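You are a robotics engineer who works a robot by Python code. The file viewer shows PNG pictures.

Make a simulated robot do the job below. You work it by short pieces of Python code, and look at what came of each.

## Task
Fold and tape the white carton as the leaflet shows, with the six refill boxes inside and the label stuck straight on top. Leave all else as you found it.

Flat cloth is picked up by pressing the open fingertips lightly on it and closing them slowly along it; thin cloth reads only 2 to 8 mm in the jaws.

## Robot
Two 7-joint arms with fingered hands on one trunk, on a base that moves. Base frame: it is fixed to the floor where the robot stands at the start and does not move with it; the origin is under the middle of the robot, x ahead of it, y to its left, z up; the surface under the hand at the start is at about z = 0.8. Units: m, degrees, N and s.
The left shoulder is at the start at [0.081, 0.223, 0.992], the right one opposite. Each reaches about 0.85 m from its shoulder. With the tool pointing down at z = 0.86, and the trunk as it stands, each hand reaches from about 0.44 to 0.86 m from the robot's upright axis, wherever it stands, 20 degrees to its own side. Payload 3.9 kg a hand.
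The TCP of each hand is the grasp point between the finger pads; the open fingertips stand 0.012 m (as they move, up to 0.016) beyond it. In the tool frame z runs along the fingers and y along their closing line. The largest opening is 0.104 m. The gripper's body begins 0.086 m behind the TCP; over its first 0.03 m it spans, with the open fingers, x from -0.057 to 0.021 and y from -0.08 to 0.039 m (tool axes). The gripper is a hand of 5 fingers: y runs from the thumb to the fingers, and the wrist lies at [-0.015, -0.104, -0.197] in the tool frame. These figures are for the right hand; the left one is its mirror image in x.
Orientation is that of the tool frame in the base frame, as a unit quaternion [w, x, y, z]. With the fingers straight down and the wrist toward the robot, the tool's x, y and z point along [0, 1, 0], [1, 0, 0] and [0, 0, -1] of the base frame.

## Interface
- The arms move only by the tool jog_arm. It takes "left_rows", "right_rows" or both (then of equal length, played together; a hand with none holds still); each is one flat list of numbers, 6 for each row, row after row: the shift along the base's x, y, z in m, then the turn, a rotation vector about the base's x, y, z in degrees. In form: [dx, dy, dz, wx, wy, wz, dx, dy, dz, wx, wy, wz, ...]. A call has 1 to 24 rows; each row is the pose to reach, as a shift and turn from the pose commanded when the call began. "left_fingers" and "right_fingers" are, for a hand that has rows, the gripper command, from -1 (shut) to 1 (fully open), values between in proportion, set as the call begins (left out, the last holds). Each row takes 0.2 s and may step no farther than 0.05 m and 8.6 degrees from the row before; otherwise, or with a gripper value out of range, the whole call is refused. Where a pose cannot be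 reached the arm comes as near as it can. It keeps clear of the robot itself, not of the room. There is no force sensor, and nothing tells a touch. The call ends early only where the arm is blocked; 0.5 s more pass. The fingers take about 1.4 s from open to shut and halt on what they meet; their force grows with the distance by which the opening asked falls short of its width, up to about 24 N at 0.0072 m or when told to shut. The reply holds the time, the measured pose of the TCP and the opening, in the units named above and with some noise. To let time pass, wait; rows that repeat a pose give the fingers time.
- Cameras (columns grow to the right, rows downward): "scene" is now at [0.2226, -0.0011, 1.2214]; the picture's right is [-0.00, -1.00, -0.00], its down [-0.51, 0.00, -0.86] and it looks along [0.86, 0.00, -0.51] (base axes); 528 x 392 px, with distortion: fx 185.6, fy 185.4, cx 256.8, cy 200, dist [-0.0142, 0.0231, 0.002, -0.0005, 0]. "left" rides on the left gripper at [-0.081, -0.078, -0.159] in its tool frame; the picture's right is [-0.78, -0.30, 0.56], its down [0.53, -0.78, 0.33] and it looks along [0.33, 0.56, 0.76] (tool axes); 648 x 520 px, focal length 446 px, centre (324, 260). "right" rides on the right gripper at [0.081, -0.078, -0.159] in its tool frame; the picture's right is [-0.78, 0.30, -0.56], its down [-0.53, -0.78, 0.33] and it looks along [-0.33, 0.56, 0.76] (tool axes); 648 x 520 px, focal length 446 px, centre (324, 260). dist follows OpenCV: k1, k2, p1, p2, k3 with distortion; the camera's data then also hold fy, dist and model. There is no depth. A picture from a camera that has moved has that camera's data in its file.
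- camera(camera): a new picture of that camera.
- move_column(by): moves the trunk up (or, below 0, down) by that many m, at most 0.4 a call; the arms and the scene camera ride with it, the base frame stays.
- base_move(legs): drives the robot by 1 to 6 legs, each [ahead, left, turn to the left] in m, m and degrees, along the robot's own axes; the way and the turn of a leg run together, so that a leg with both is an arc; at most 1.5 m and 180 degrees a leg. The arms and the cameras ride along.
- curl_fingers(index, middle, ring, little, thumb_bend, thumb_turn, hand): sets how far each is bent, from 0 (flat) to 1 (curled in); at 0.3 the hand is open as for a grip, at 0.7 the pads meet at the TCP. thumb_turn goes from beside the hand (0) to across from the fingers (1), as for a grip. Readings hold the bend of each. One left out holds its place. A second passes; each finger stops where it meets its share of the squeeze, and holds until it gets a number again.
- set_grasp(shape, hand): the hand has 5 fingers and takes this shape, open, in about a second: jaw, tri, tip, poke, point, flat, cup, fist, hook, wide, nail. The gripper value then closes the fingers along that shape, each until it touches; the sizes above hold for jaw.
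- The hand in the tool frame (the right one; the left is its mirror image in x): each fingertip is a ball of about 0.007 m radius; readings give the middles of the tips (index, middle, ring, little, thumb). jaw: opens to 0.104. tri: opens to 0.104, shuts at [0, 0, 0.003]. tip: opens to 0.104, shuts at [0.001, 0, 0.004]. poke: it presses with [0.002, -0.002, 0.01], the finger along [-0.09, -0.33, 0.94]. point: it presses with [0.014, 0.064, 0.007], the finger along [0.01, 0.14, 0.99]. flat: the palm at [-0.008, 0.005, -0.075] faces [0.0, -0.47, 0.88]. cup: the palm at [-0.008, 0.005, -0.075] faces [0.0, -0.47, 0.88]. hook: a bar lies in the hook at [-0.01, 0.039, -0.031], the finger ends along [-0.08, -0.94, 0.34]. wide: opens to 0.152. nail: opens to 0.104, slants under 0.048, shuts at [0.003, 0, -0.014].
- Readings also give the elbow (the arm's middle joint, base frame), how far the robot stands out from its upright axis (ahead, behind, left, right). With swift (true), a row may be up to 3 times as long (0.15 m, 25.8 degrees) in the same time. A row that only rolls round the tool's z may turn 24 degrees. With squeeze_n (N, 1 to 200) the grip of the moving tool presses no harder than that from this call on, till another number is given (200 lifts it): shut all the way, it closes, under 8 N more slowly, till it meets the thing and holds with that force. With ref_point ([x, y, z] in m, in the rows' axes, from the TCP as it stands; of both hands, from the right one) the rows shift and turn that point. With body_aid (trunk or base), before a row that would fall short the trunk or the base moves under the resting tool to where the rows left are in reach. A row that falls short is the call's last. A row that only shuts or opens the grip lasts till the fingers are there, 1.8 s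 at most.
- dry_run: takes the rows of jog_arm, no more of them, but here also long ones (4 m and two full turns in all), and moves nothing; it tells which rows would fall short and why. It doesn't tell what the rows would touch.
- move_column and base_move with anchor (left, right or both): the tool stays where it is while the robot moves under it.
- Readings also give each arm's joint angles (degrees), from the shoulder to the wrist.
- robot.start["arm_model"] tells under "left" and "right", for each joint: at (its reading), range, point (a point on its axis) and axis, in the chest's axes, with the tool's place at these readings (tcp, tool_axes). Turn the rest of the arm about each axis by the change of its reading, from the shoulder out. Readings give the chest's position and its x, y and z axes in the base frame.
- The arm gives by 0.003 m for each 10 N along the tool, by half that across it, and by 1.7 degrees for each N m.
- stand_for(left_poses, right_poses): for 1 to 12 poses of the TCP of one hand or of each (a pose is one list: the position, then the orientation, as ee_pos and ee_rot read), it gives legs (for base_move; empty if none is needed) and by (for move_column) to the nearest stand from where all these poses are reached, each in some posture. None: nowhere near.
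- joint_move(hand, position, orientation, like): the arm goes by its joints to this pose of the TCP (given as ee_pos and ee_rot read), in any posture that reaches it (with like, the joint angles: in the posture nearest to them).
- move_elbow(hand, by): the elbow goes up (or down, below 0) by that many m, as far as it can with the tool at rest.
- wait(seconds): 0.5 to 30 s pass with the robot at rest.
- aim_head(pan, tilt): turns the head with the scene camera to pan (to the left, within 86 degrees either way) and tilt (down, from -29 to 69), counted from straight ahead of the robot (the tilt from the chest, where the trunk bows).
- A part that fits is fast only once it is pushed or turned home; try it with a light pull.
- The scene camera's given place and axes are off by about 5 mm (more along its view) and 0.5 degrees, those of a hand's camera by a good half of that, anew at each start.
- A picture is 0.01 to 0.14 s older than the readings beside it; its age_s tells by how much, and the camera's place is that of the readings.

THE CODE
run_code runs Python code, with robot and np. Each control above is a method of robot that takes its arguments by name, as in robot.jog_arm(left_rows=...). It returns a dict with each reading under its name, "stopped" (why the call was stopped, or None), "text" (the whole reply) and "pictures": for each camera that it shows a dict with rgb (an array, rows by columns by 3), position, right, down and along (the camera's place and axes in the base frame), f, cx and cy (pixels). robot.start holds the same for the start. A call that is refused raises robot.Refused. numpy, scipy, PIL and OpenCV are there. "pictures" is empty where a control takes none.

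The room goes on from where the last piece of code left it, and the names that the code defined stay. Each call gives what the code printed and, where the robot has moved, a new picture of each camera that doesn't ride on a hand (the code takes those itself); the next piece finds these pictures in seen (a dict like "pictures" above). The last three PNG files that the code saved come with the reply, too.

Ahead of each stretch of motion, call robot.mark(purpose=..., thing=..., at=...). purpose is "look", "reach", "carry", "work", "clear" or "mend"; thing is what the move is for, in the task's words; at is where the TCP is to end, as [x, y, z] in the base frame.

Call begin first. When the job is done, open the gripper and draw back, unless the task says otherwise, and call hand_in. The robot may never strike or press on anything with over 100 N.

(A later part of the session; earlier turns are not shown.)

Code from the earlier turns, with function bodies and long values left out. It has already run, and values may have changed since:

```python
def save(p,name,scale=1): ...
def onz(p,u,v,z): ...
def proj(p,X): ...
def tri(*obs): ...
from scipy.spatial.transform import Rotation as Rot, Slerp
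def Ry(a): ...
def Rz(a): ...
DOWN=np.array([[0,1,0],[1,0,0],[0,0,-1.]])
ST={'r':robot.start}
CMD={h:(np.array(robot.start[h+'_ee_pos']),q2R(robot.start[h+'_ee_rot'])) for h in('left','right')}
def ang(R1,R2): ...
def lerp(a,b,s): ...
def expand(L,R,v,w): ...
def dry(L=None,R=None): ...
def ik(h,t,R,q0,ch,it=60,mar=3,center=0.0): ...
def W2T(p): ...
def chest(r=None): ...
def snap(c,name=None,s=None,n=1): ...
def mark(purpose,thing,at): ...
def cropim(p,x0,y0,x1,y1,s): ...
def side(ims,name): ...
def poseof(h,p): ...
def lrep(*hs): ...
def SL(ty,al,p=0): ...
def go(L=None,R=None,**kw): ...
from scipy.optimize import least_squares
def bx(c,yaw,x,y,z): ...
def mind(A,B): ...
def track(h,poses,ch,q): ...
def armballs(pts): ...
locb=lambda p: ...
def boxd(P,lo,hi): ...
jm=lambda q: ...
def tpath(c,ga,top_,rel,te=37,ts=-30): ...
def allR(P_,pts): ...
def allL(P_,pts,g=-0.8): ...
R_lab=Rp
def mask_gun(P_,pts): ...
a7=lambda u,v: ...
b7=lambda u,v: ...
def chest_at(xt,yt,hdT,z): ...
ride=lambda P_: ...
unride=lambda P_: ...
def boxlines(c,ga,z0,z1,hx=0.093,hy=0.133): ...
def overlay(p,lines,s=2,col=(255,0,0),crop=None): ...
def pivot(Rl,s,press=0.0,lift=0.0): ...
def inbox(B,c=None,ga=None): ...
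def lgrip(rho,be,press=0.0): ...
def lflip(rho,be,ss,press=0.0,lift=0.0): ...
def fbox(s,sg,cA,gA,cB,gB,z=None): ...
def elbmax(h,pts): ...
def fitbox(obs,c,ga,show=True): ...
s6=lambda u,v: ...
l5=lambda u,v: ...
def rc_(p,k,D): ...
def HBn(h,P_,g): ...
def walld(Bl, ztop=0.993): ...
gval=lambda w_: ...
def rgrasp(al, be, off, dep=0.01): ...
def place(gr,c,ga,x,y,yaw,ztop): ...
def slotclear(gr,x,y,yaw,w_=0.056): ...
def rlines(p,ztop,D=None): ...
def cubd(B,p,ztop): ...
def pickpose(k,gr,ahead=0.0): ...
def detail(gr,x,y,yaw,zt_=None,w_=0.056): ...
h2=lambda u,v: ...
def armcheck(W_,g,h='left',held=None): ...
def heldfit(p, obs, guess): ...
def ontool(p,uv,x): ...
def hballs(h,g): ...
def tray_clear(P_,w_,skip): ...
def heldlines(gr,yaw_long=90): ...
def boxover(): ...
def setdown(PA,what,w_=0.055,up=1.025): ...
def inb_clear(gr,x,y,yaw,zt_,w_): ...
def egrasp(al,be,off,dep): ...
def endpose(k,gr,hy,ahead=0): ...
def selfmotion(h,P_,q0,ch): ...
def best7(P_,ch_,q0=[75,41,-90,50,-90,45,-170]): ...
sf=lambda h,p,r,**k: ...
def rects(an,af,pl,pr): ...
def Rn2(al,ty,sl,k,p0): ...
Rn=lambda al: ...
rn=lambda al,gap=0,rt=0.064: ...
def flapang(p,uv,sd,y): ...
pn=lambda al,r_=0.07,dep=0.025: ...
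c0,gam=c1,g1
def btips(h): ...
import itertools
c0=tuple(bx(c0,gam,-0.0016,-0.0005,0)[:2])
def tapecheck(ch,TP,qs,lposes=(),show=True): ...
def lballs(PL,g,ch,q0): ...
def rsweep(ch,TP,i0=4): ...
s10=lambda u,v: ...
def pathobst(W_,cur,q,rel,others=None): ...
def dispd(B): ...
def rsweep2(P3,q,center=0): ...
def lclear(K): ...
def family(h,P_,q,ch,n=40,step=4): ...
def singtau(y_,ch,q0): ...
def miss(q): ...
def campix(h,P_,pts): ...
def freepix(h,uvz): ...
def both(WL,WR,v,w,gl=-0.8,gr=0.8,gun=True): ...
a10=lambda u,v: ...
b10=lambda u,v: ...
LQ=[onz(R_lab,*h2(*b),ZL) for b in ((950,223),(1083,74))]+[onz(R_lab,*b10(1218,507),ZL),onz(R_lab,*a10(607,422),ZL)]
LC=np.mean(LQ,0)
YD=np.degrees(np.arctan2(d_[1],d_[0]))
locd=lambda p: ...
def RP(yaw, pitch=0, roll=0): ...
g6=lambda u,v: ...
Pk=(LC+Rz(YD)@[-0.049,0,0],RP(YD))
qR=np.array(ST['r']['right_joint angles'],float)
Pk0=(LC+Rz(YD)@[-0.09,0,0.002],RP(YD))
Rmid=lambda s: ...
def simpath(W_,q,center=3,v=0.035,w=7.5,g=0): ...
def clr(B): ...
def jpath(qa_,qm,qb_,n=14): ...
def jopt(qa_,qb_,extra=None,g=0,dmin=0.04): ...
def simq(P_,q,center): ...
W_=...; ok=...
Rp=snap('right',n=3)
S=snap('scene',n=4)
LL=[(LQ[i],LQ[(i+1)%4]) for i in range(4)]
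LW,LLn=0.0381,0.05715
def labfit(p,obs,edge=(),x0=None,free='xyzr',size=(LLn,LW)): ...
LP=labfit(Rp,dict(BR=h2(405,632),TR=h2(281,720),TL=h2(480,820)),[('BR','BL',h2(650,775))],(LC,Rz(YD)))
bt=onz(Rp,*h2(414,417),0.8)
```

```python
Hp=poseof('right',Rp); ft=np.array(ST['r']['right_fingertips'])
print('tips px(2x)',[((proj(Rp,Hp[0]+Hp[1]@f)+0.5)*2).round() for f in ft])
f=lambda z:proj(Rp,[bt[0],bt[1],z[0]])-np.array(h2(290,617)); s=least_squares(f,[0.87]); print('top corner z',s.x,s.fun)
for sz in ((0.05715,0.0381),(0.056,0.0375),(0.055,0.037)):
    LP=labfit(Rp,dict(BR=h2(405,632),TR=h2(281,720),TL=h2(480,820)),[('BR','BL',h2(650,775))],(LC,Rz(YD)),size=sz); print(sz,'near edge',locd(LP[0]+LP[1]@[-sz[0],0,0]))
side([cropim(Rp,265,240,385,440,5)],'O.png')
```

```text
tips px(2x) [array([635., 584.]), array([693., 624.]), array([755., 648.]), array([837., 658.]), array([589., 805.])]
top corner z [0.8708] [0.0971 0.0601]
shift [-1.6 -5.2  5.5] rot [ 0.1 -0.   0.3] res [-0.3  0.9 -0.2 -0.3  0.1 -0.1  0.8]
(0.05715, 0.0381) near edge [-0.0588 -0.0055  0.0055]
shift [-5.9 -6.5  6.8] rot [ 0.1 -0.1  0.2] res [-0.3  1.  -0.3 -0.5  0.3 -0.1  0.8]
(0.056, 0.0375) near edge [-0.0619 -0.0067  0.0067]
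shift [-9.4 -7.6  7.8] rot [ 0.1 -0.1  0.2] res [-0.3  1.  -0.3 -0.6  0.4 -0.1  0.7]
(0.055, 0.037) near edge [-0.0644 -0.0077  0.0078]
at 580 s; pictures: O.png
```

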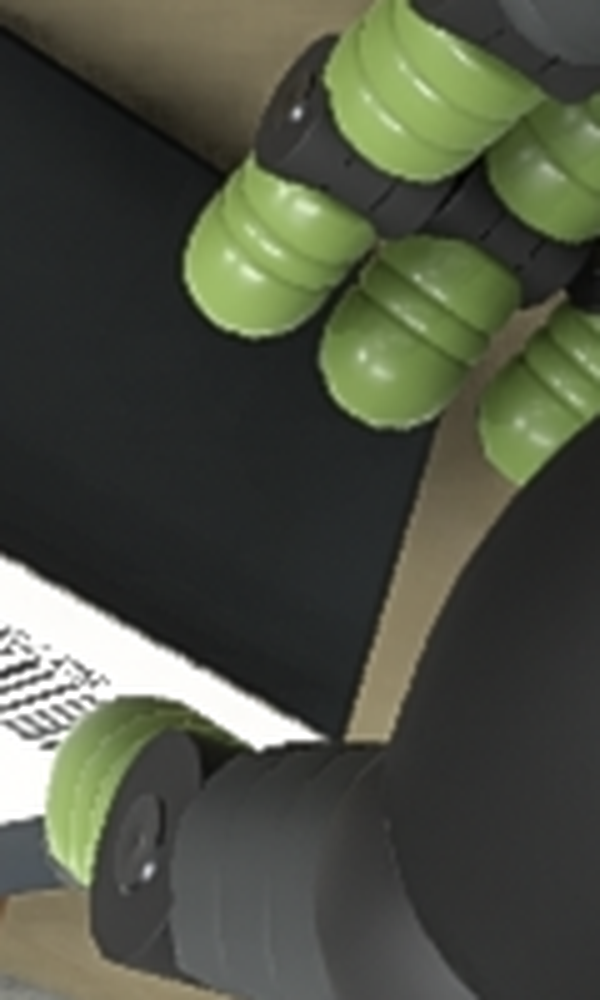

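```python
RpA=Rp
Pk=(LC+Rz(YD)@[-0.049,-0.003,0.0035],RP(YD))
go(R=[Pk],v=0.012)
lrep('right')
Rp=snap('right',n=3); S=snap('scene',n=4)
side([overlay(Rp,LL,2)],'r.png'); side([cropim(S,325,225,395,300,12)],'S.png')
```

```text
t 581.0
 right: pos [ 0.6152 -0.3206  0.8724] err [ 1.5 -0.8 -1.1]mm 0.2deg w=0.0327 q=[-20.8, 20.2, -6.6, 121.5, -24.5, -61.9, -125.5]
 live right [ 0.6153 -0.3199  0.873 ] err [ 1.5 -0.1 -0.5] 0.18 bend [0.56, 0.57, 0.57, 0.57, 0.57, 1.0] 
   tips [[0.6169, -0.3273, 0.849], [0.6226, -0.3109, 0.8497], [0.6178, -0.3207, 0.8996]]
at 581 s; pictures: scene, r.png, S.png
```

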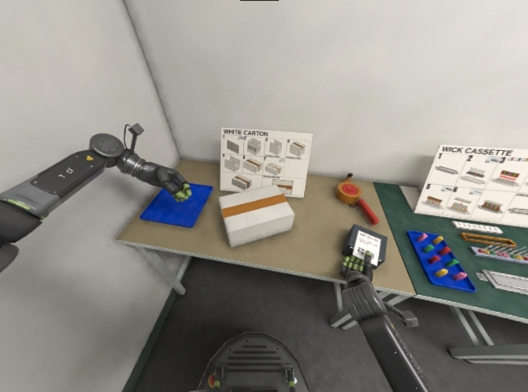

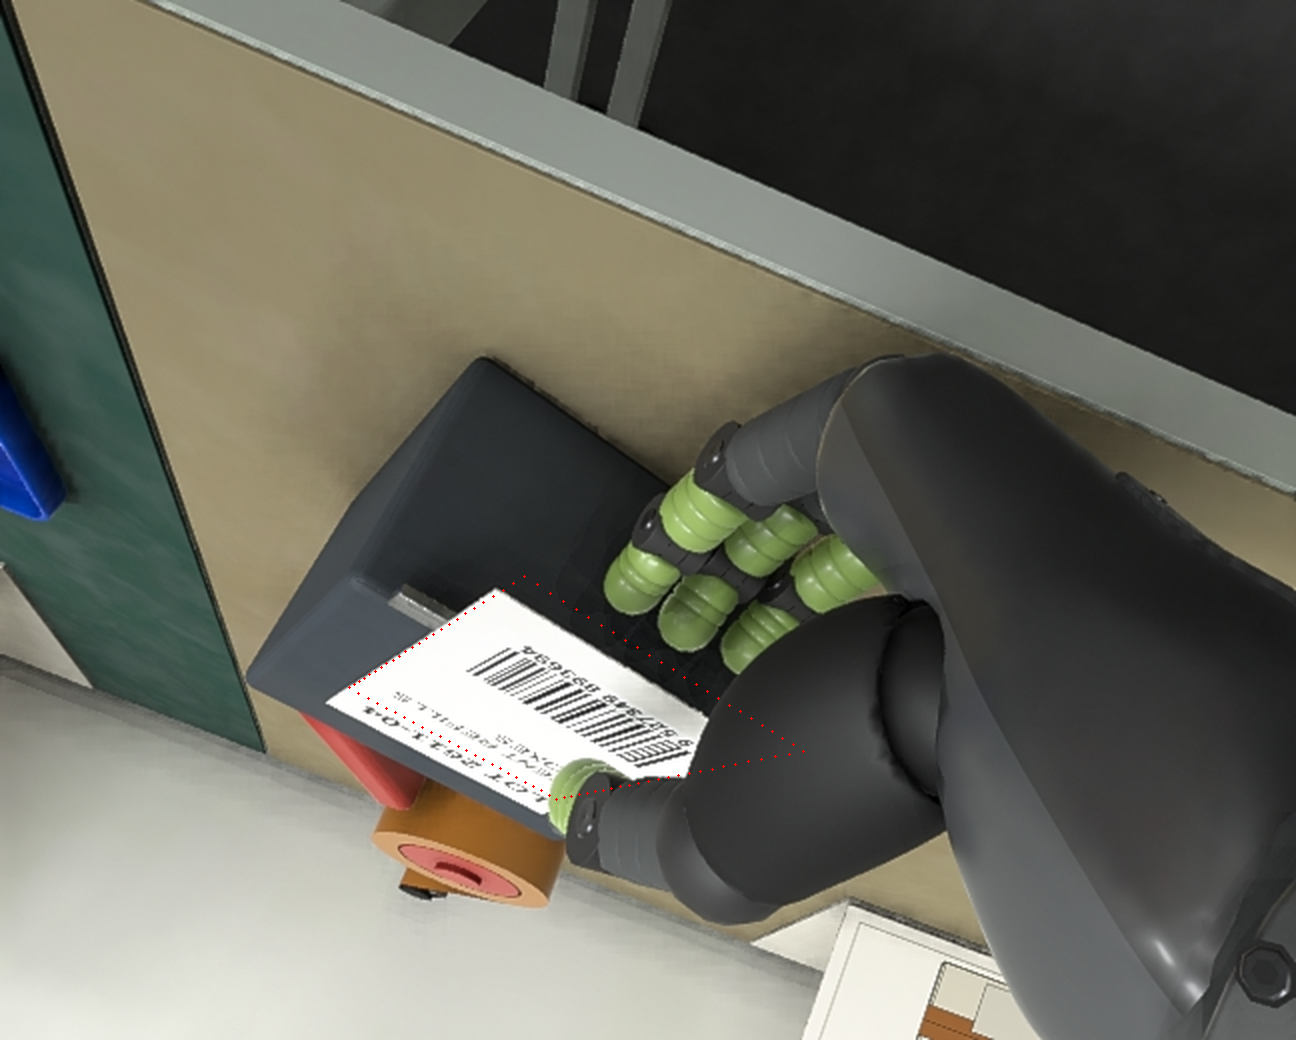

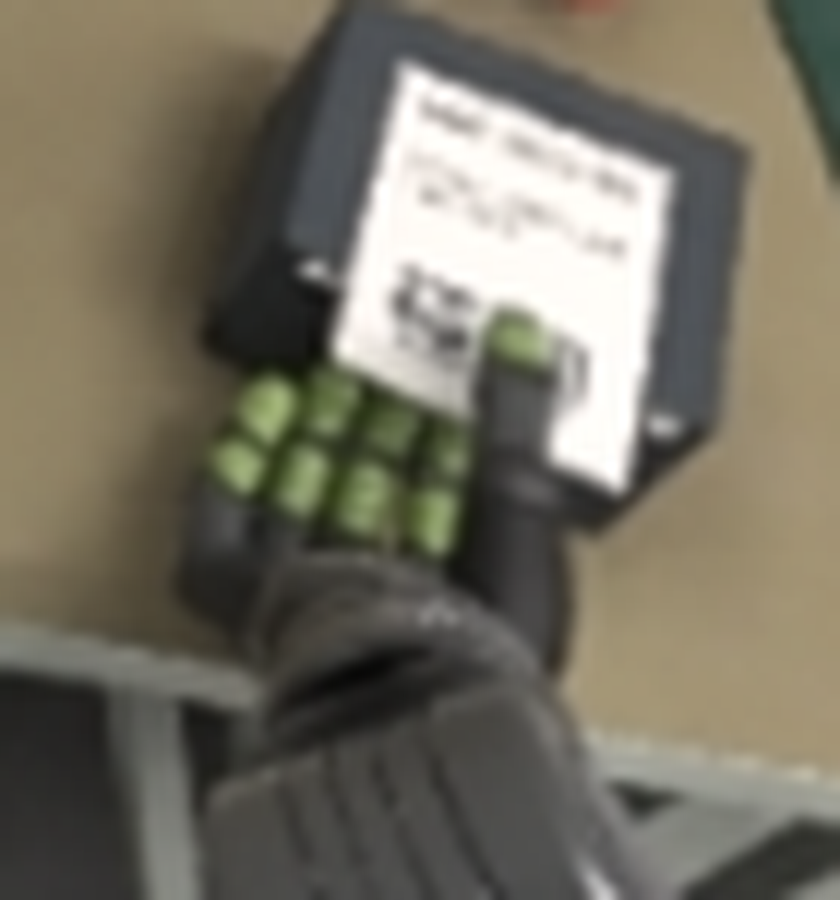

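```python
LP=labfit(Rp,dict(BR=h2(497,589),TR=h2(327,704),TL=h2(544,814)),[('BR','BL',h2(708,718))],(LC,Rz(YD)))
Hp=poseof('right',Rp)
tool=lambda p:((np.array(p)-Hp[0])@Hp[1]).round(4)
print('near edge in tool',tool(LP[0]+LP[1]@[-LLn,0,0]),'far',tool(LP[0]+LP[1]@[LLn,0,0]))
cb=lambda u,v:h2(u+6,v-2)
LP2=labfit(Rp,dict(BR=cb(497,589),TR=cb(327,704),TL=cb(544,814)),[('BR','BL',cb(708,718))],(LC,Rz(YD)))
print('bias-corrected',tool(LP2[0]+LP2[1]@[-LLn,0,0]))
for nm_,a,b in (('BR',(405,632),(497,589)),('TR',(281,720),(327,704)),('TL',(480,820),(544,814))):
    r_=tri((RpA,*h2(*a)),(Rp,*h2(*b))); print(nm_,tool(r_[0]),r_[1])
print('strip',tool(onz(Rp,*h2(397,596),LP[0][2]-0.001)),tool(onz(Rp,*h2(388,603),LP[0][2]-0.001)))
```

```text
shift [-2.1 -3.8  6.7] rot [-0.  -0.1  0.5] res [-0.2  0.5 -0.2 -1.1  0.5  0.3  0. ]
near edge in tool [ 0.0017 -0.0036 -0.0116] far [ 0.001  -0.0041  0.1027]
shift [-2.1 -2.7  5.6] rot [-0.  -0.1  0.7] res [-0.2  0.4 -0.  -0.8  0.2  0.4  0.2]
bias-corrected [ 0.0008 -0.0025 -0.0117]
BR [ 0.04   -0.0018 -0.0093] [0.0009, 0.0009]
TR [ 0.0398 -0.004   0.1019] [0.0012, 0.0012]
TL [-0.0318 -0.0063  0.0923] [0.0008, 0.0008]
strip [ 0.0509 -0.0028  0.0162] [ 0.0509 -0.0028  0.0218]
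at 581 s; pictures: none, as the robot has not moved
```

```python
Pk=(Pk[0]+[0,0,0.0022],Pk[1])
mark('reach','label',Pk[0])
r=go(R=[Pk,Pk,Pk,Pk],rf=-1,squeeze_n=10)
lrep('right'); print(r['right_fingertips'])
Rp=snap('right',n=2); S=snap('scene',n=3)
LL2=[(LP[0]+LP[1]@[a*LLn,b*LW,0],LP[0]+LP[1]@[c*LLn,d*LW,0]) for a,b,c,d in((1,1,1,-1),(1,-1,-1,-1),(-1,-1,-1,1),(-1,1,1,1))]
side([overlay(Rp,LL2,2)],'r.png')
```

```text
t 582.3
 right: pos [ 0.6133 -0.3201  0.8746] err [-0.5 -0.3 -1.1]mm 0.3deg w=0.0001 q=[-20.7, 20.2, -6.7, 121.9, -24.4, -62.4, -125.7]
 live right [ 0.615  -0.3198  0.874 ] err [ 1.3 -0.  -1.7] 0.22 bend [0.7, 0.7, 0.7, 0.7, 0.69, 1.0] 
   tips [[0.6167, -0.3273, 0.8687], [0.6228, -0.3108, 0.869], [0.6175, -0.321, 0.8838]]
[[0.0064, 0.0053, 0.0042], [-0.0112, 0.005, 0.0041], [-0.0267, 0.0075, 0.0], [-0.0416, 0.0087, -0.0122], [0.0003, -0.0098, 0.0027]]
at 582 s; pictures: scene, r.png
```

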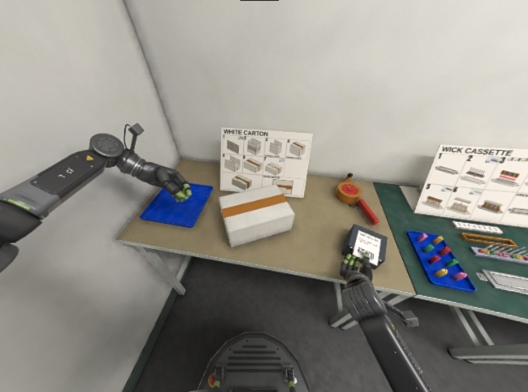

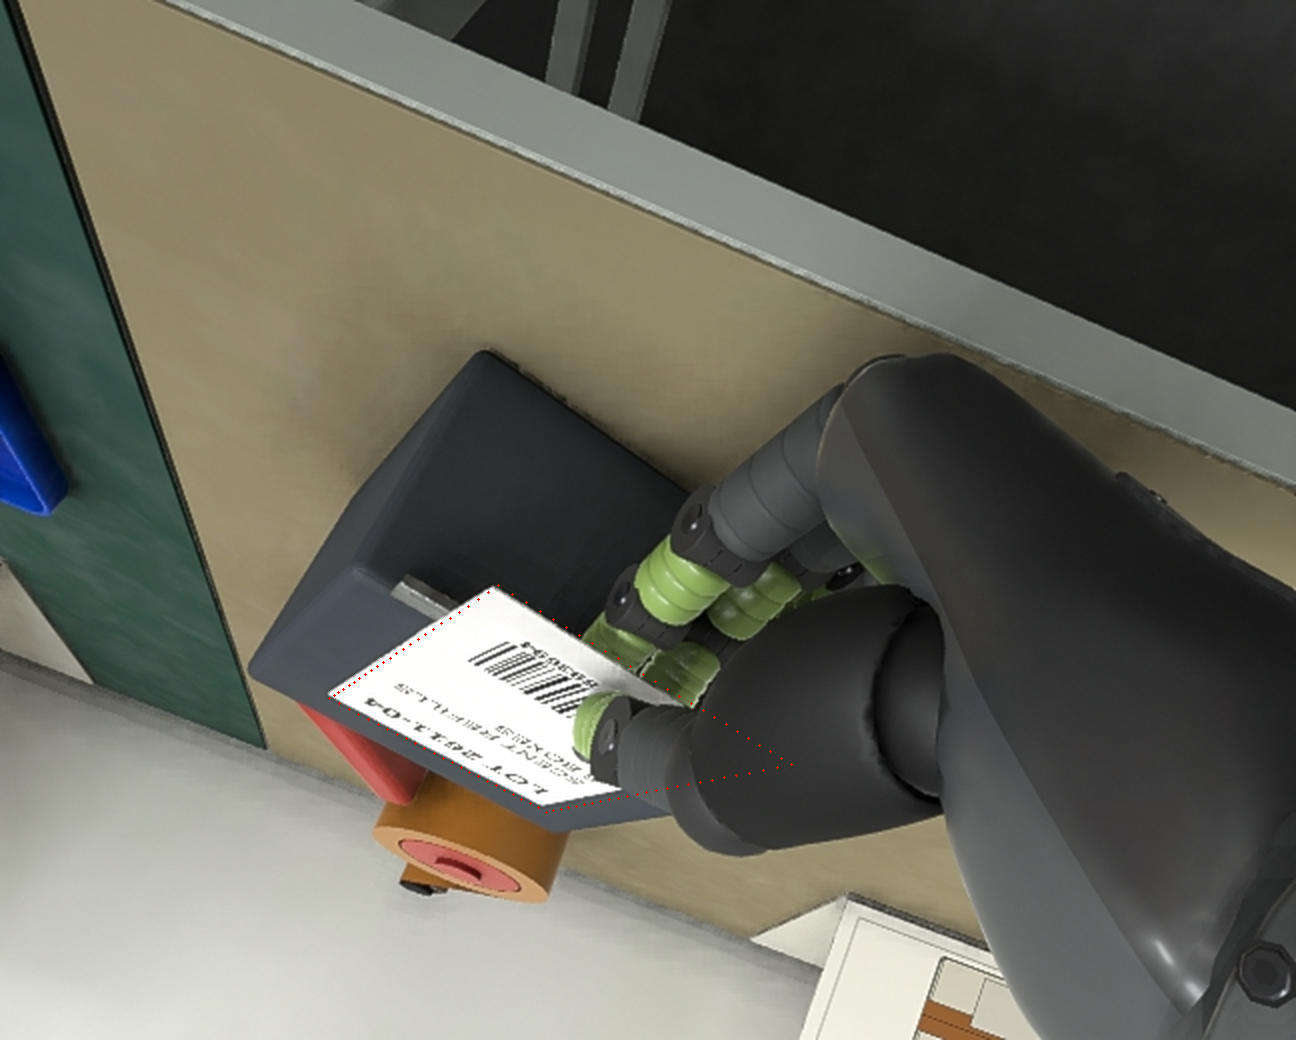

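```python
Pu=(Pk[0]+Rz(YD)@[-0.012,0,0.016],Pk[1])
mark('carry','label',bx(c0,gam,-0.047,-0.045,0.945))
r=go(R=[Pu],v=0.004)
lrep('right'); print(r['right_fingertips'])
Rp=snap('right',n=2); S=snap('scene',n=3)
side([overlay(Rp,LL2,2)],'r.png'); side([cropim(S,325,225,395,300,12)],'S.png')
```

```text
t 583.7
 right: pos [ 0.6028 -0.316   0.891 ] err [ 0.3 -0.4 -0.7]mm 0.2deg w=0.0001 q=[-21.9, 20.2, -7.0, 126.2, -24.5, -65.5, -126.7]
 live right [ 0.6051 -0.3141  0.8909] err [ 2.6  1.4 -0.8] 0.26 bend [0.71, 0.71, 0.72, 0.72, 0.7, 1.0] 
   tips [[0.6069, -0.3217, 0.8864], [0.6123, -0.3057, 0.887], [0.6084, -0.315, 0.8977]]
[[0.0064, 0.0045, 0.0044], [-0.0104, 0.0038, 0.0038], [-0.0272, -0.0005, 0.0002], [-0.0423, 0.0028, -0.0122], [-0.0003, -0.0068, 0.0034]]
at 584 s; pictures: scene, r.png, S.png
```

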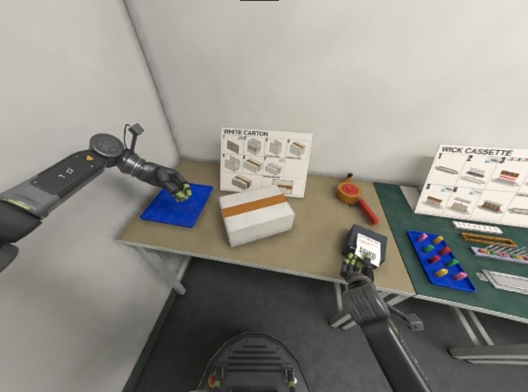

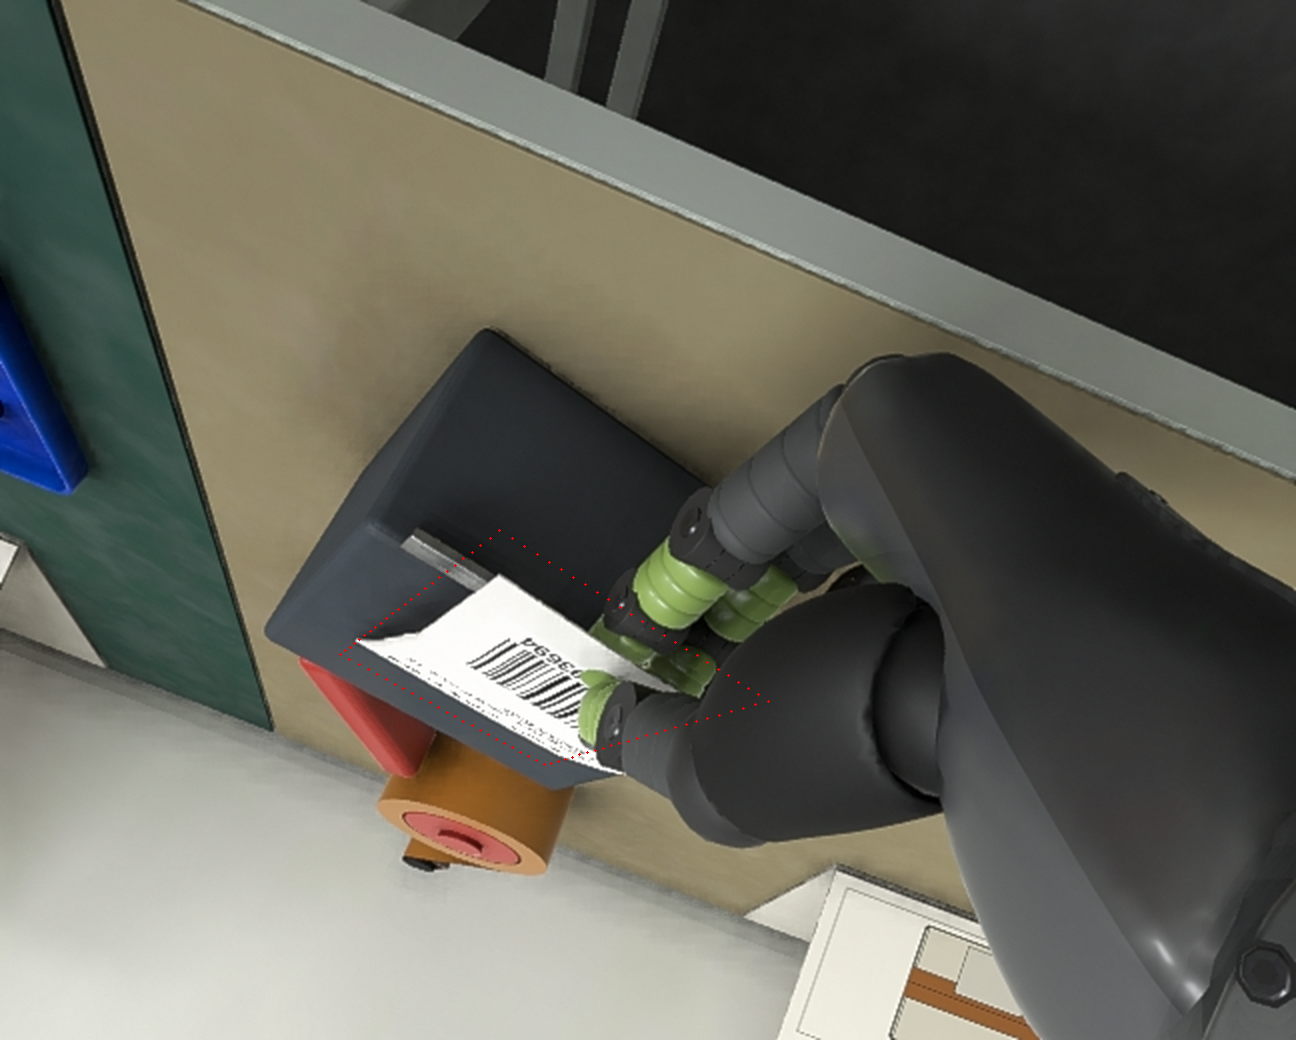

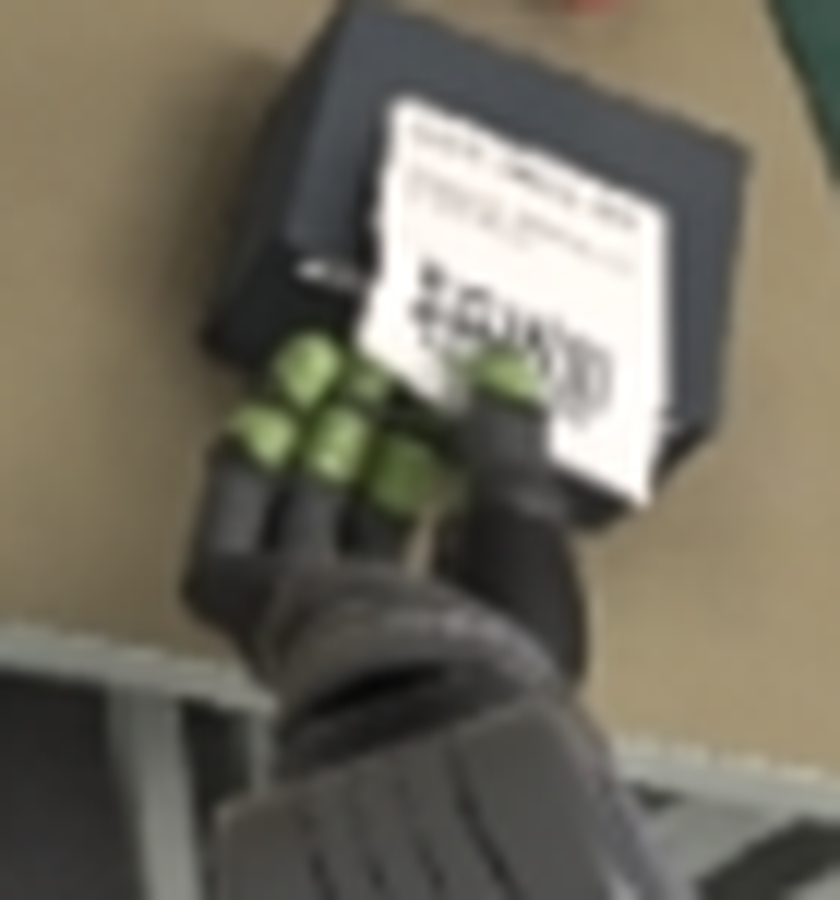

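```python
Pu2=(np.array([0.61,-0.285,0.965]),RP(YD+14))
r=dry(R=[Pu2])
r=go(R=[Pu2],v=0.012,w=3)
print(r['right_fingertips'])
Rp=snap('right',n=2); S=snap('scene',n=3); Lp=snap('left')
save(Rp,'r.png',2); side([cropim(S,310,205,410,300,10)],'S.png'); save(Lp,'l.png',2)
```

```text
every row is in reach
right fingertips at the last pose, as now bent (base frame): [[0.5, -0.46, 0.961], [0.506, -0.445, 0.961], [0.509, -0.428, 0.965], [0.504, -0.409, 0.963], [0.501, -0.454, 0.972]]
t 585.5
 right: pos [ 0.6091 -0.2843  0.9641] err [-0.9  0.7 -0.9]mm 0.3deg w=0.0001 q=[-20.4, 30.7, -5.4, 138.5, -7.9, -70.8, -136.1]
[[0.0064, 0.0045, 0.0044], [-0.0104, 0.0038, 0.0038], [-0.0272, -0.0005, 0.0002], [-0.0423, 0.0028, -0.0122], [-0.0003, -0.0068, 0.0034]]
at 585 s; pictures: scene, r.png, S.png, l.png
```

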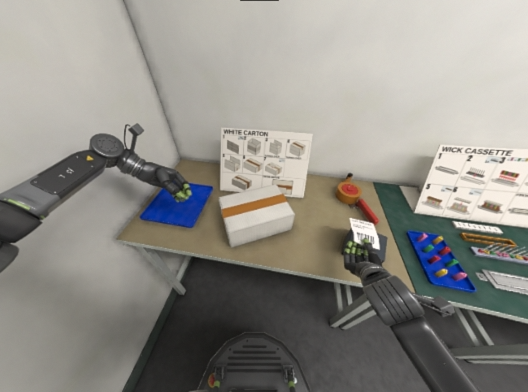

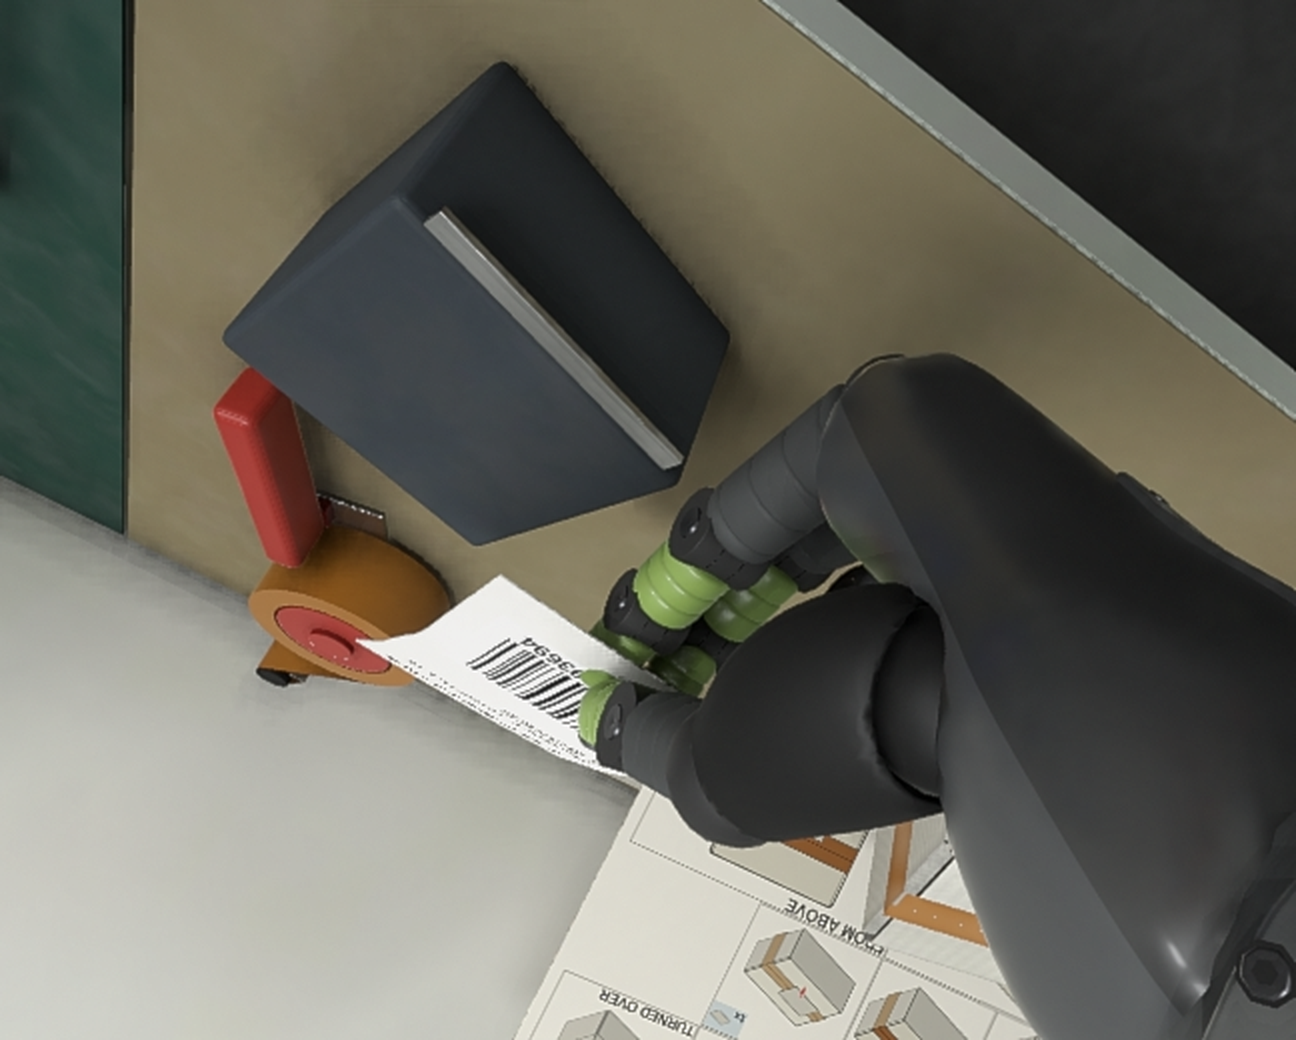

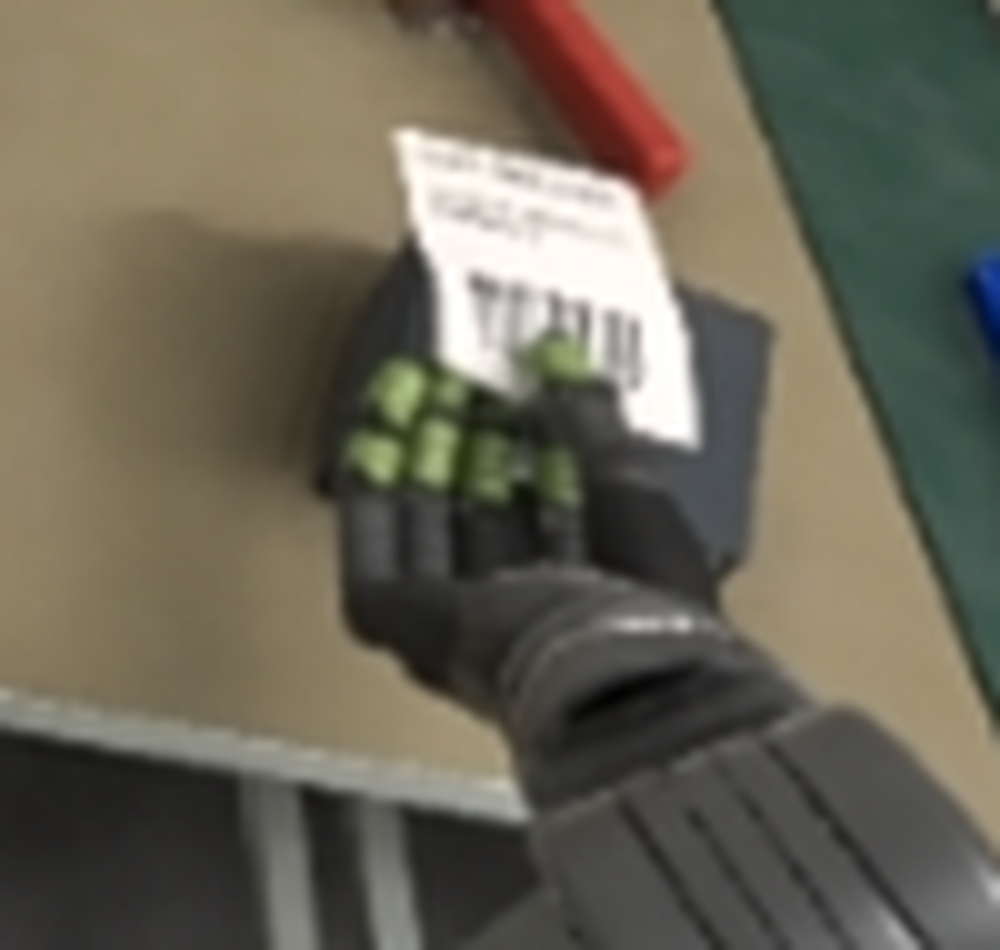

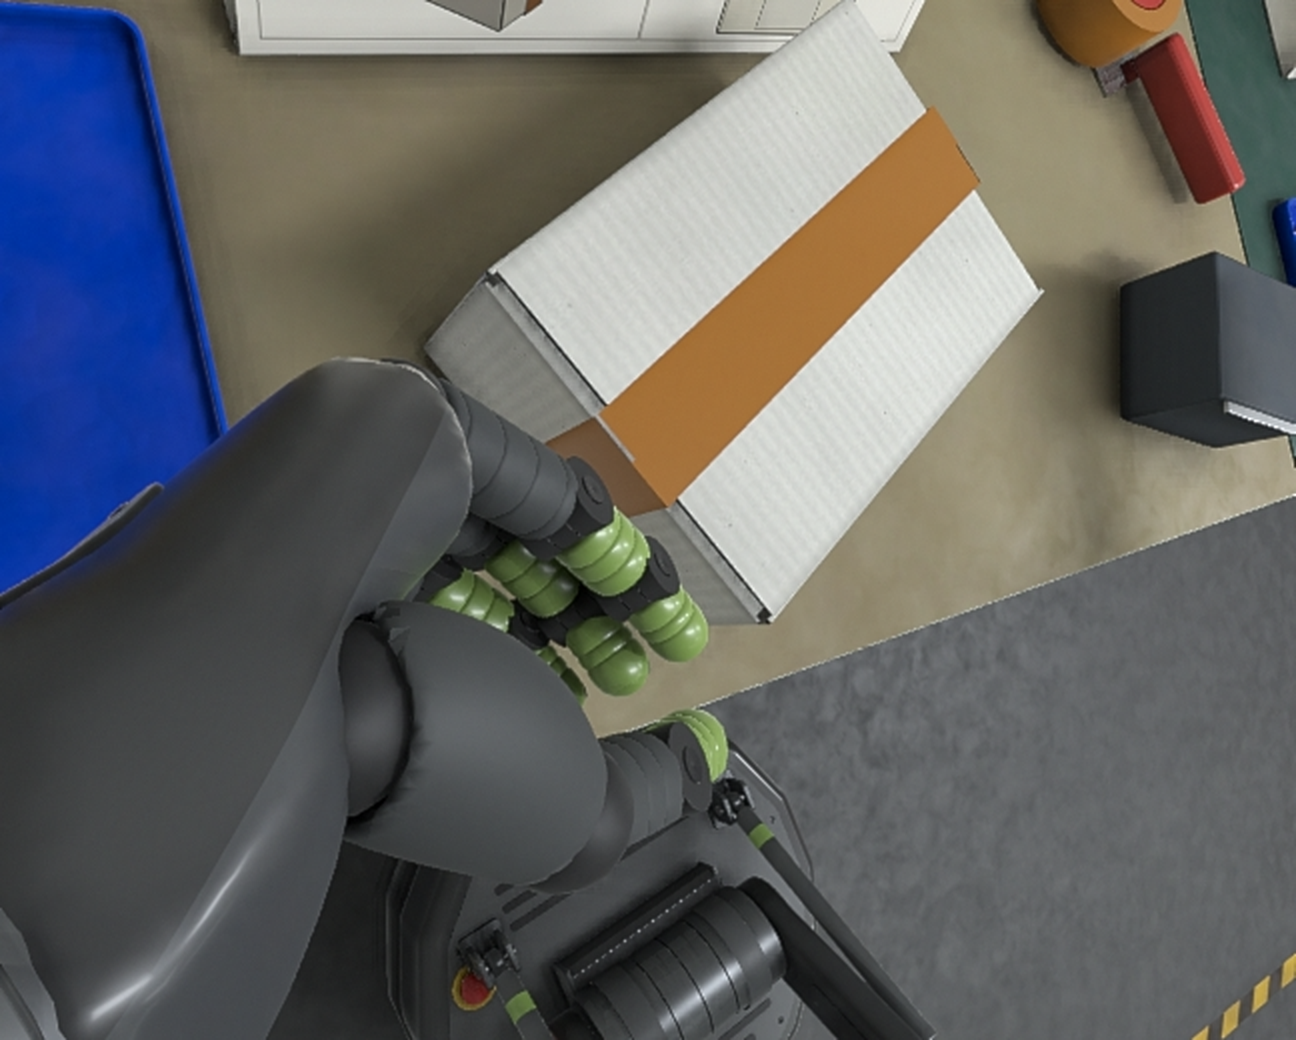

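```python
Hp=poseof('right',Rp); s10b=lambda u,v:(310+u/10-0.45,205+v/10-0.45)
for n_,a,b in (('TR',(632,180),(357,640)),('BR',(696,445),(500,576))):
    r_=tri((S,*s10b(*a)),(Rp,*h2(*b))); print(n_,tool(r_[0]),r_[1])
# by the hand camera alone: TR at the label's length from BR
for yy in (0.0,0.01,0.02,0.03):
    o=tool(Rp['position']); d=tool(onz(Rp,*h2(357,640),0.5))-o; print(yy,(o+d*(yy-o[1])/d[1]).round(4))
print('carton by left cam',[locb(onz(Lp,*h2(*uv),0.9045)) for uv in ((497,272),(766,615),(1038,291))],'tape',[locb(onz(Lp,*h2(*uv),0.9055)) for uv in ((600,412),(669,505),(934,107),(980,181))])
ch=chest(); qL=np.array(ST['r']['left_joint angles'],float); qR=np.array(ST['r']['right_joint angles'],float); print(qL,qR)
for yaw in (-90,-70,-50,-30,0):
  for p in (0,15):
    o=f'{yaw} {p}'; q=qL.copy(); PS=[(bx(c0,gam,-0.047,y,0.917),Rz(gam+yaw)@Ry(-p)@DOWN) for y in (0.06,-0.05)]
    for q,e,pts in track('left',PS,ch,qL): o+=f' | {q.round().astype(int)} e{e:.0f} jm{jm(q):.0f} el{pts[3].round(2)}'
    print(o)
```

```text
TR [0.0406 0.0153 0.1018] [0.0004, 0.0004]
BR [ 0.0395  0.0005 -0.0119] [0.0016, 0.0016]
0.0 [0.0471 0.     0.0583]
0.01 [0.0428 0.01   0.0861]
0.02 [0.0384 0.02   0.114 ]
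0.03 [0.0341 0.03   0.1418]
carton by left cam [array([0.0909, 0.1251, 0.9045]), array([-0.0869,  0.1277,  0.9045]), array([-0.0866, -0.1279,  0.9045])] tape [array([0.0249, 0.129 , 0.9055]), array([-0.0221,  0.1312,  0.9055]), array([ 0.026 , -0.1356,  0.9055]), array([-0.0195, -0.1348,  0.9055])]
[  66.9   50.1  -62.5   70.5  -62.1   79.7 -152.6] [ -20.4   30.7   -5.4  138.5   -7.9  -70.8 -136.1]
-90 0 | [ 103   18 -144   84 -161  -12 -100] e16 jm3 el[0.44 0.34 1.31] | [  99    2 -144   67 -161  -17  -89] e16 jm3 el[0.47 0.26 1.29]
-90 15 | [ 100   22 -142   82 -145  -19 -120] e0 jm5 el[0.43 0.36 1.29] | [  96    5 -143   66 -142  -21 -110] e0 jm4 el[0.47 0.27 1.28]
-70 0 | [  83   30 -106   88 -105   35 -164] e0 jm8 el[0.41 0.4  1.21] | [  83   11 -106   69  -99   35 -166] e0 jm6 el[0.46 0.3  1.21]
-70 15 | [  81   37 -109   94 -129   17 -146] e0 jm26 el[0.39 0.42 1.2 ] | [  83   17 -112   78 -128   17 -138] e0 jm34 el[0.45 0.33 1.21]
-50 0 | [  79   30 -100   94 -129   48 -130] e0 jm35 el[0.41 0.39 1.19] | [  83   10 -106   74 -122   44 -129] e0 jm33 el[0.46 0.29 1.21]
-50 15 | [  64   36  -88  102 -156   44 -123] e0 jm8 el[0.36 0.42 1.13] | [  71   17  -95   85 -154   44 -116] e0 jm10 el[0.43 0.33 1.15]
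-30 0 | [  79   26 -101   96 -139   61 -105] e0 jm25 el[0.42 0.38 1.19] | [  83    6 -106   74 -130   57 -104] e0 jm29 el[0.47 0.27 1.21]
-30 15 | [  89   24 -122  104 -161   58  -73] e0 jm3 el[0.43 0.37 1.24] | [  83    8 -113   84 -154   59  -82] e0 jm10 el[0.47 0.28 1.21]
0 0 | [  85   16 -109   91 -134   78  -73] e0 jm30 el[0.45 0.33 1.22] | [  84   -4 -110   66 -126   74  -78] e0 jm19 el[0.48 0.21 1.22]
0 15 | [  87   11 -118   96 -146   84  -58] e0 jm18 el[0.46 0.3  1.23] | [  85   -7 -118   71 -138   79  -63] e0 jm16 el[0.48 0.2  1.22]
at 585 s; pictures: none, as the robot has not moved
```

```python
XL=-0.0445; YF=0.0555; top=0.905
FE=np.array([0.0025,0.014,0.102])     # middle of the label's far edge in the tool frame
def labpose(h_far,th=20,yaw=0,x=XL,y=YF):
    R_=RP(gam+90+yaw,th); return (bx(c0,gam,x,y,top+h_far)-R_@FE,R_)
HOVR=labpose(0.02); print(locb(HOVR[0]),ang(HOVR[1],CMD['right'][1]))
RLp=SL(gam,4,0); GLp=-0.1
def lpress(y,z,x=XL,R_=None): return (bx(c0,gam,x,y,z),RLp if R_ is None else R_)
HOVL=lpress(0.075,0.985)
def labballs(P_): return np.array([[*(P_[0]+P_[1]@[x,0.014*z/0.1,z]),0.004] for x in(-0.036,0.04) for z in(0,0.05,0.102)])
def simboth(WL,WR,v,w,center=3):
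    P_=expand(WL,WR,v,w); ql=qL.copy(); qr=qR.copy(); o=[]; qs_=[]
    for a_,b_ in zip(P_['left'],P_['right']):
        ql,e1,e2,pl=ik('left',*a_,ql,ch,center=center); qr,e3,e4,pr=ik('right',*b_,qr,ch,center=center)
        A=np.vstack([armballs(pl),HBn('left',a_,GLp)]); B=np.vstack([armballs(pr),HBn('right',b_,-1),labballs(b_)])
        o.append((mind(A,B)*1000,clr(B)*1000,clr(A)*1000,-(e1*1000+e2),-(e3*1000+e4),jm(qr),620-55-1000*pl[3][1])); qs_.append(qr.round().astype(int).tolist())
    print(len(o),'arms,clrR,clrL,-eL,-eR,jm,wall',np.array(o).min(0).round(),qs_[::4],qs_[-1],ql.round()); return P_
for mid in ((0.68,-0.17,1.0),(0.72,-0.15,1.0),(0.66,-0.12,1.0)):
    M=(np.array(mid),RP(55,6)); WR=[M,(HOVR[0]+[0.0,-0.01,0.02],RP(gam+80,17)),HOVR]
    WL=[lerp(CMD['left'],HOVL,0.5),lerp(CMD['left'],HOVL,0.92),HOVL]
    P_=simboth(WL,WR,0.04,7.5)
    r=dry(L=P_['left'][:24],R=P_['right'][:24])
```

```text
[-0.047  -0.0356  0.973 ] 126.79346139309243
19 arms,clrR,clrL,-eL,-eR,jm,wall [ 41.  16.  67.  -0. -67.   3.  92.] [[-18, 42, -9, 138, -1, -68, -131], [3, 73, -31, 132, 23, -43, -131], [112, 68, -144, 117, 72, -10, -169], [110, 45, -144, 109, 69, -5, -169], [100, 22, -135, 64, -17, 54, -94]] [89, 20, -115, 51, -39, 67, -93] [  91.   23. -105.  100. -129.   79.  -74.]
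right hand would fall short: row 10, 11, 12, 13, 14, 15, 16, 17, 18, 19 (row 10: joint 3, 7 at its end (1 is at the shoulder); short by 0.015 m and 5.0 degrees; another posture of the arm reaches the last pose; with body_aid the robot looks for a place from which the rows are in reach)
left fingertips at the last pose, as now bent (base frame): [[0.694, -0.083, 0.982], [0.692, -0.067, 0.981], [0.688, -0.051, 0.984], [0.687, -0.034, 0.994], [0.668, -0.083, 0.982]]
right fingertips at the last pose, as now bent (base frame): [[0.707, -0.185, 0.968], [0.691, -0.188, 0.968], [0.675, -0.194, 0.973], [0.663, -0.209, 0.975], [0.7, -0.183, 0.978]]
19 arms,clrR,clrL,-eL,-eR,jm,wall [ 41.  16.  67.  -0. -67.   3.  92.] [[-17, 42, -10, 137, -1, -68, -131], [11, 69, -36, 128, 26, -45, -135], [111, 59, -144, 109, 79, -6, -169], [109, 42, -144, 106, 71, -3, -169], [100, 22, -135, 64, -17, 54, -94]] [89, 19, -116, 51, -38, 67, -94] [  91.   23. -105.  100. -129.   79.  -74.]
right hand would fall short: row 10, 11, 12, 13, 14, 15, 16, 17, 18, 19 (row 10: joint 3, 7 at its end (1 is at the shoulder); short by 0.017 m and 6.0 degrees; another posture of the arm reaches the last pose; with body_aid the robot looks for a place from which the rows are in reach)
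left fingertips at the last pose, as now bent (base frame): [[0.694, -0.083, 0.982], [0.692, -0.067, 0.981], [0.688, -0.051, 0.984], [0.687, -0.034, 0.994], [0.668, -0.083, 0.982]]
right fingertips at the last pose, as now bent (base frame): [[0.707, -0.185, 0.968], [0.691, -0.188, 0.968], [0.675, -0.194, 0.973], [0.663, -0.209, 0.975], [0.7, -0.183, 0.978]]
19 arms,clrR,clrL,-eL,-eR,jm,wall [ 41.  16.  67.  -0. -65.   3.  92.] [[-18, 41, -10, 138, -2, -68, -131], [6, 68, -34, 134, 20, -50, -131], [53, 70, -74, 122, 60, -34, -168], [110, 42, -144, 109, 72, -4, -169], [100, 22, -134, 64, -18, 54, -93]] [89, 20, -115, 51, -39, 68, -93] [  91.   23. -105.  100. -129.   79.  -74.]
right hand would fall short: row 11, 12, 13, 14, 15, 16, 17, 18, 19 (row 11: joint 3, 7 at its end (1 is at the shoulder); short by 0.006 m and 2.0 degrees; another posture of the arm reaches the last pose; with body_aid the robot looks for a place from which the rows are in reach)
left fingertips at the last pose, as now bent (base frame): [[0.694, -0.083, 0.982], [0.692, -0.067, 0.981], [0.688, -0.051, 0.984], [0.687, -0.034, 0.994], [0.668, -0.083, 0.982]]
right fingertips at the last pose, as now bent (base frame): [[0.707, -0.185, 0.968], [0.691, -0.188, 0.968], [0.675, -0.194, 0.973], [0.663, -0.209, 0.975], [0.7, -0.183, 0.978]]
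at 585 s; pictures: scene
```

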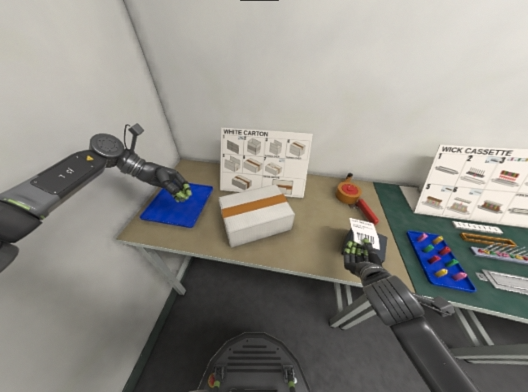

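```python
res=[]
for yaw,pit,rol,pm in itertools.product((45,60,75),(-25,-15,-5),(0,-20),((0.66,-0.2,0.99),(0.72,-0.17,0.99),(0.68,-0.12,0.99))):
    M=(np.array(pm),RP(yaw,pit,rol)); W_=[M,(HOVR[0]+[0.0,-0.01,0.02],RP(gam+80,14)),HOVR]
    P_=expand(None,W_,0.04,8)['right']; o=[]
    for cen in (1,6):
        q,mj,e,dm=simq(P_,qR.copy(),cen); o.append((round(mj),round(e),q.round().astype(int).tolist()))
    if max(k[1] for k in o)<1: res.append((len(P_),yaw,pit,rol,pm,o,W_))
res.sort(key=lambda r_:r_[0])
for r_ in res[:16]: print(r_[:-1])
```

```text
(18, 45, -15, 0, (0.66, -0.2, 0.99), [(7, 0, [92, 18, -123, 51, -30, 65, -97]), (7, 0, [77, 22, -87, 51, -65, 77, -86])])
(18, 45, -15, 0, (0.72, -0.17, 0.99), [(5, 0, [93, 17, -126, 51, -27, 65, -98]), (8, 0, [78, 22, -88, 51, -64, 76, -86])])
(18, 45, -15, 0, (0.68, -0.12, 0.99), [(4, 0, [93, 17, -127, 51, -26, 65, -98]), (7, 0, [79, 22, -90, 51, -62, 76, -86])])
(18, 45, -5, 0, (0.66, -0.2, 0.99), [(3, 0, [90, 19, -120, 51, -34, 66, -95]), (4, 0, [78, 22, -89, 51, -63, 76, -86])])
(18, 45, -5, 0, (0.72, -0.17, 0.99), [(3, 0, [91, 18, -123, 51, -31, 66, -96]), (6, 0, [78, 22, -89, 51, -63, 76, -86])])
(18, 45, -5, 0, (0.68, -0.12, 0.99), [(3, 0, [92, 18, -124, 51, -30, 65, -97]), (5, 0, [79, 22, -91, 51, -62, 75, -86])])
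(18, 45, -5, -20, (0.72, -0.17, 0.99), [(3, 0, [91, 19, -120, 51, -34, 66, -95]), (3, 0, [79, 22, -90, 51, -62, 75, -86])])
(18, 45, -5, -20, (0.68, -0.12, 0.99), [(3, 0, [91, 18, -122, 51, -32, 66, -96]), (4, 0, [79, 22, -91, 51, -61, 75, -87])])
(18, 60, -5, 0, (0.66, -0.2, 0.99), [(5, 0, [90, 19, -119, 51, -35, 66, -95]), (6, 0, [77, 22, -86, 51, -65, 77, -86])])
(18, 60, -5, 0, (0.72, -0.17, 0.99), [(5, 0, [92, 18, -123, 51, -31, 66, -96]), (7, 0, [77, 22, -88, 51, -64, 77, -86])])
(18, 60, -5, 0, (0.68, -0.12, 0.99), [(4, 0, [92, 18, -125, 51, -29, 65, -97]), (7, 0, [78, 22, -90, 51, -62, 76, -86])])
(18, 60, -5, -20, (0.66, -0.2, 0.99), [(3, 0, [92, 18, -123, 51, -31, 66, -96]), (6, 0, [79, 22, -90, 51, -62, 76, -86])])
(18, 60, -5, -20, (0.72, -0.17, 0.99), [(4, 0, [92, 18, -125, 51, -29, 65, -97]), (8, 0, [78, 22, -90, 51, -62, 76, -86])])
(18, 60, -5, -20, (0.68, -0.12, 0.99), [(3, 0, [93, 17, -126, 51, -28, 65, -98]), (6, 0, [80, 22, -93, 51, -60, 75, -87])])
(18, 75, -5, 0, (0.72, -0.17, 0.99), [(4, 0, [91, 19, -120, 51, -34, 66, -95]), (7, 0, [77, 22, -87, 51, -65, 77, -86])])
(18, 75, -5, 0, (0.68, -0.12, 0.99), [(4, 0, [92, 17, -125, 51, -28, 65, -97]), (6, 0, [78, 22, -89, 51, -64, 76, -86])])
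at 585 s; pictures: none, as the robot has not moved
```

```python
def dispd(B):
    o=np.array([0.759,-0.313,0]); lb=np.c_[(B[:,:3]-o)@Rz(-20.8),B[:,3]]; return boxd(lb,(-0.116,-0.125,0.8),(0,0,0.874))
for yaw,pit in ((55,-14),(50,-20)):
    M=(np.array((0.69,-0.17,1.005)),RP(yaw,pit)); WR=[M,(HOVR[0]+[0.0,-0.01,0.02],RP(gam+80,14)),HOVR]
    WL=[lerp(CMD['left'],HOVL,0.5),lerp(CMD['left'],HOVL,0.92),HOVL]
    P_=simboth(WL,WR,0.04,7.5)
    r=dry(L=P_['left'][:24],R=P_['right'][:24])
    if 'every row' in r['text']: break
print([round(clr(np.vstack([HBn('right',p,-1),labballs(p)]))*1000) for p in P_['right']])
```

```text
20 arms,clrR,clrL,-eL,-eR,jm,wall [36. 16. 67. -0. -0.  7. 92.] [[-20, 41, -8, 137, -3, -64, -130], [-8, 70, -24, 128, 4, -30, -119], [56, 75, -88, 110, 11, 6, -124], [88, 58, -116, 96, -29, 24, -84], [83, 37, -100, 72, -49, 56, -77]] [81, 22, -95, 51, -58, 74, -87] [  92.   23. -105.  100. -129.   79.  -73.]
every row is in reach
left fingertips at the last pose, as now bent (base frame): [[0.694, -0.083, 0.982], [0.692, -0.067, 0.981], [0.688, -0.051, 0.984], [0.687, -0.034, 0.994], [0.668, -0.083, 0.982]]
right fingertips at the last pose, as now bent (base frame): [[0.707, -0.185, 0.968], [0.691, -0.188, 0.968], [0.675, -0.194, 0.973], [0.663, -0.209, 0.975], [0.7, -0.183, 0.978]]
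[74, 72, 71, 70, 73, 72, 71, 75, 82, 94, 92, 81, 67, 58, 54, 53, 51, 46, 30, 16]
at 585 s; pictures: scene
```

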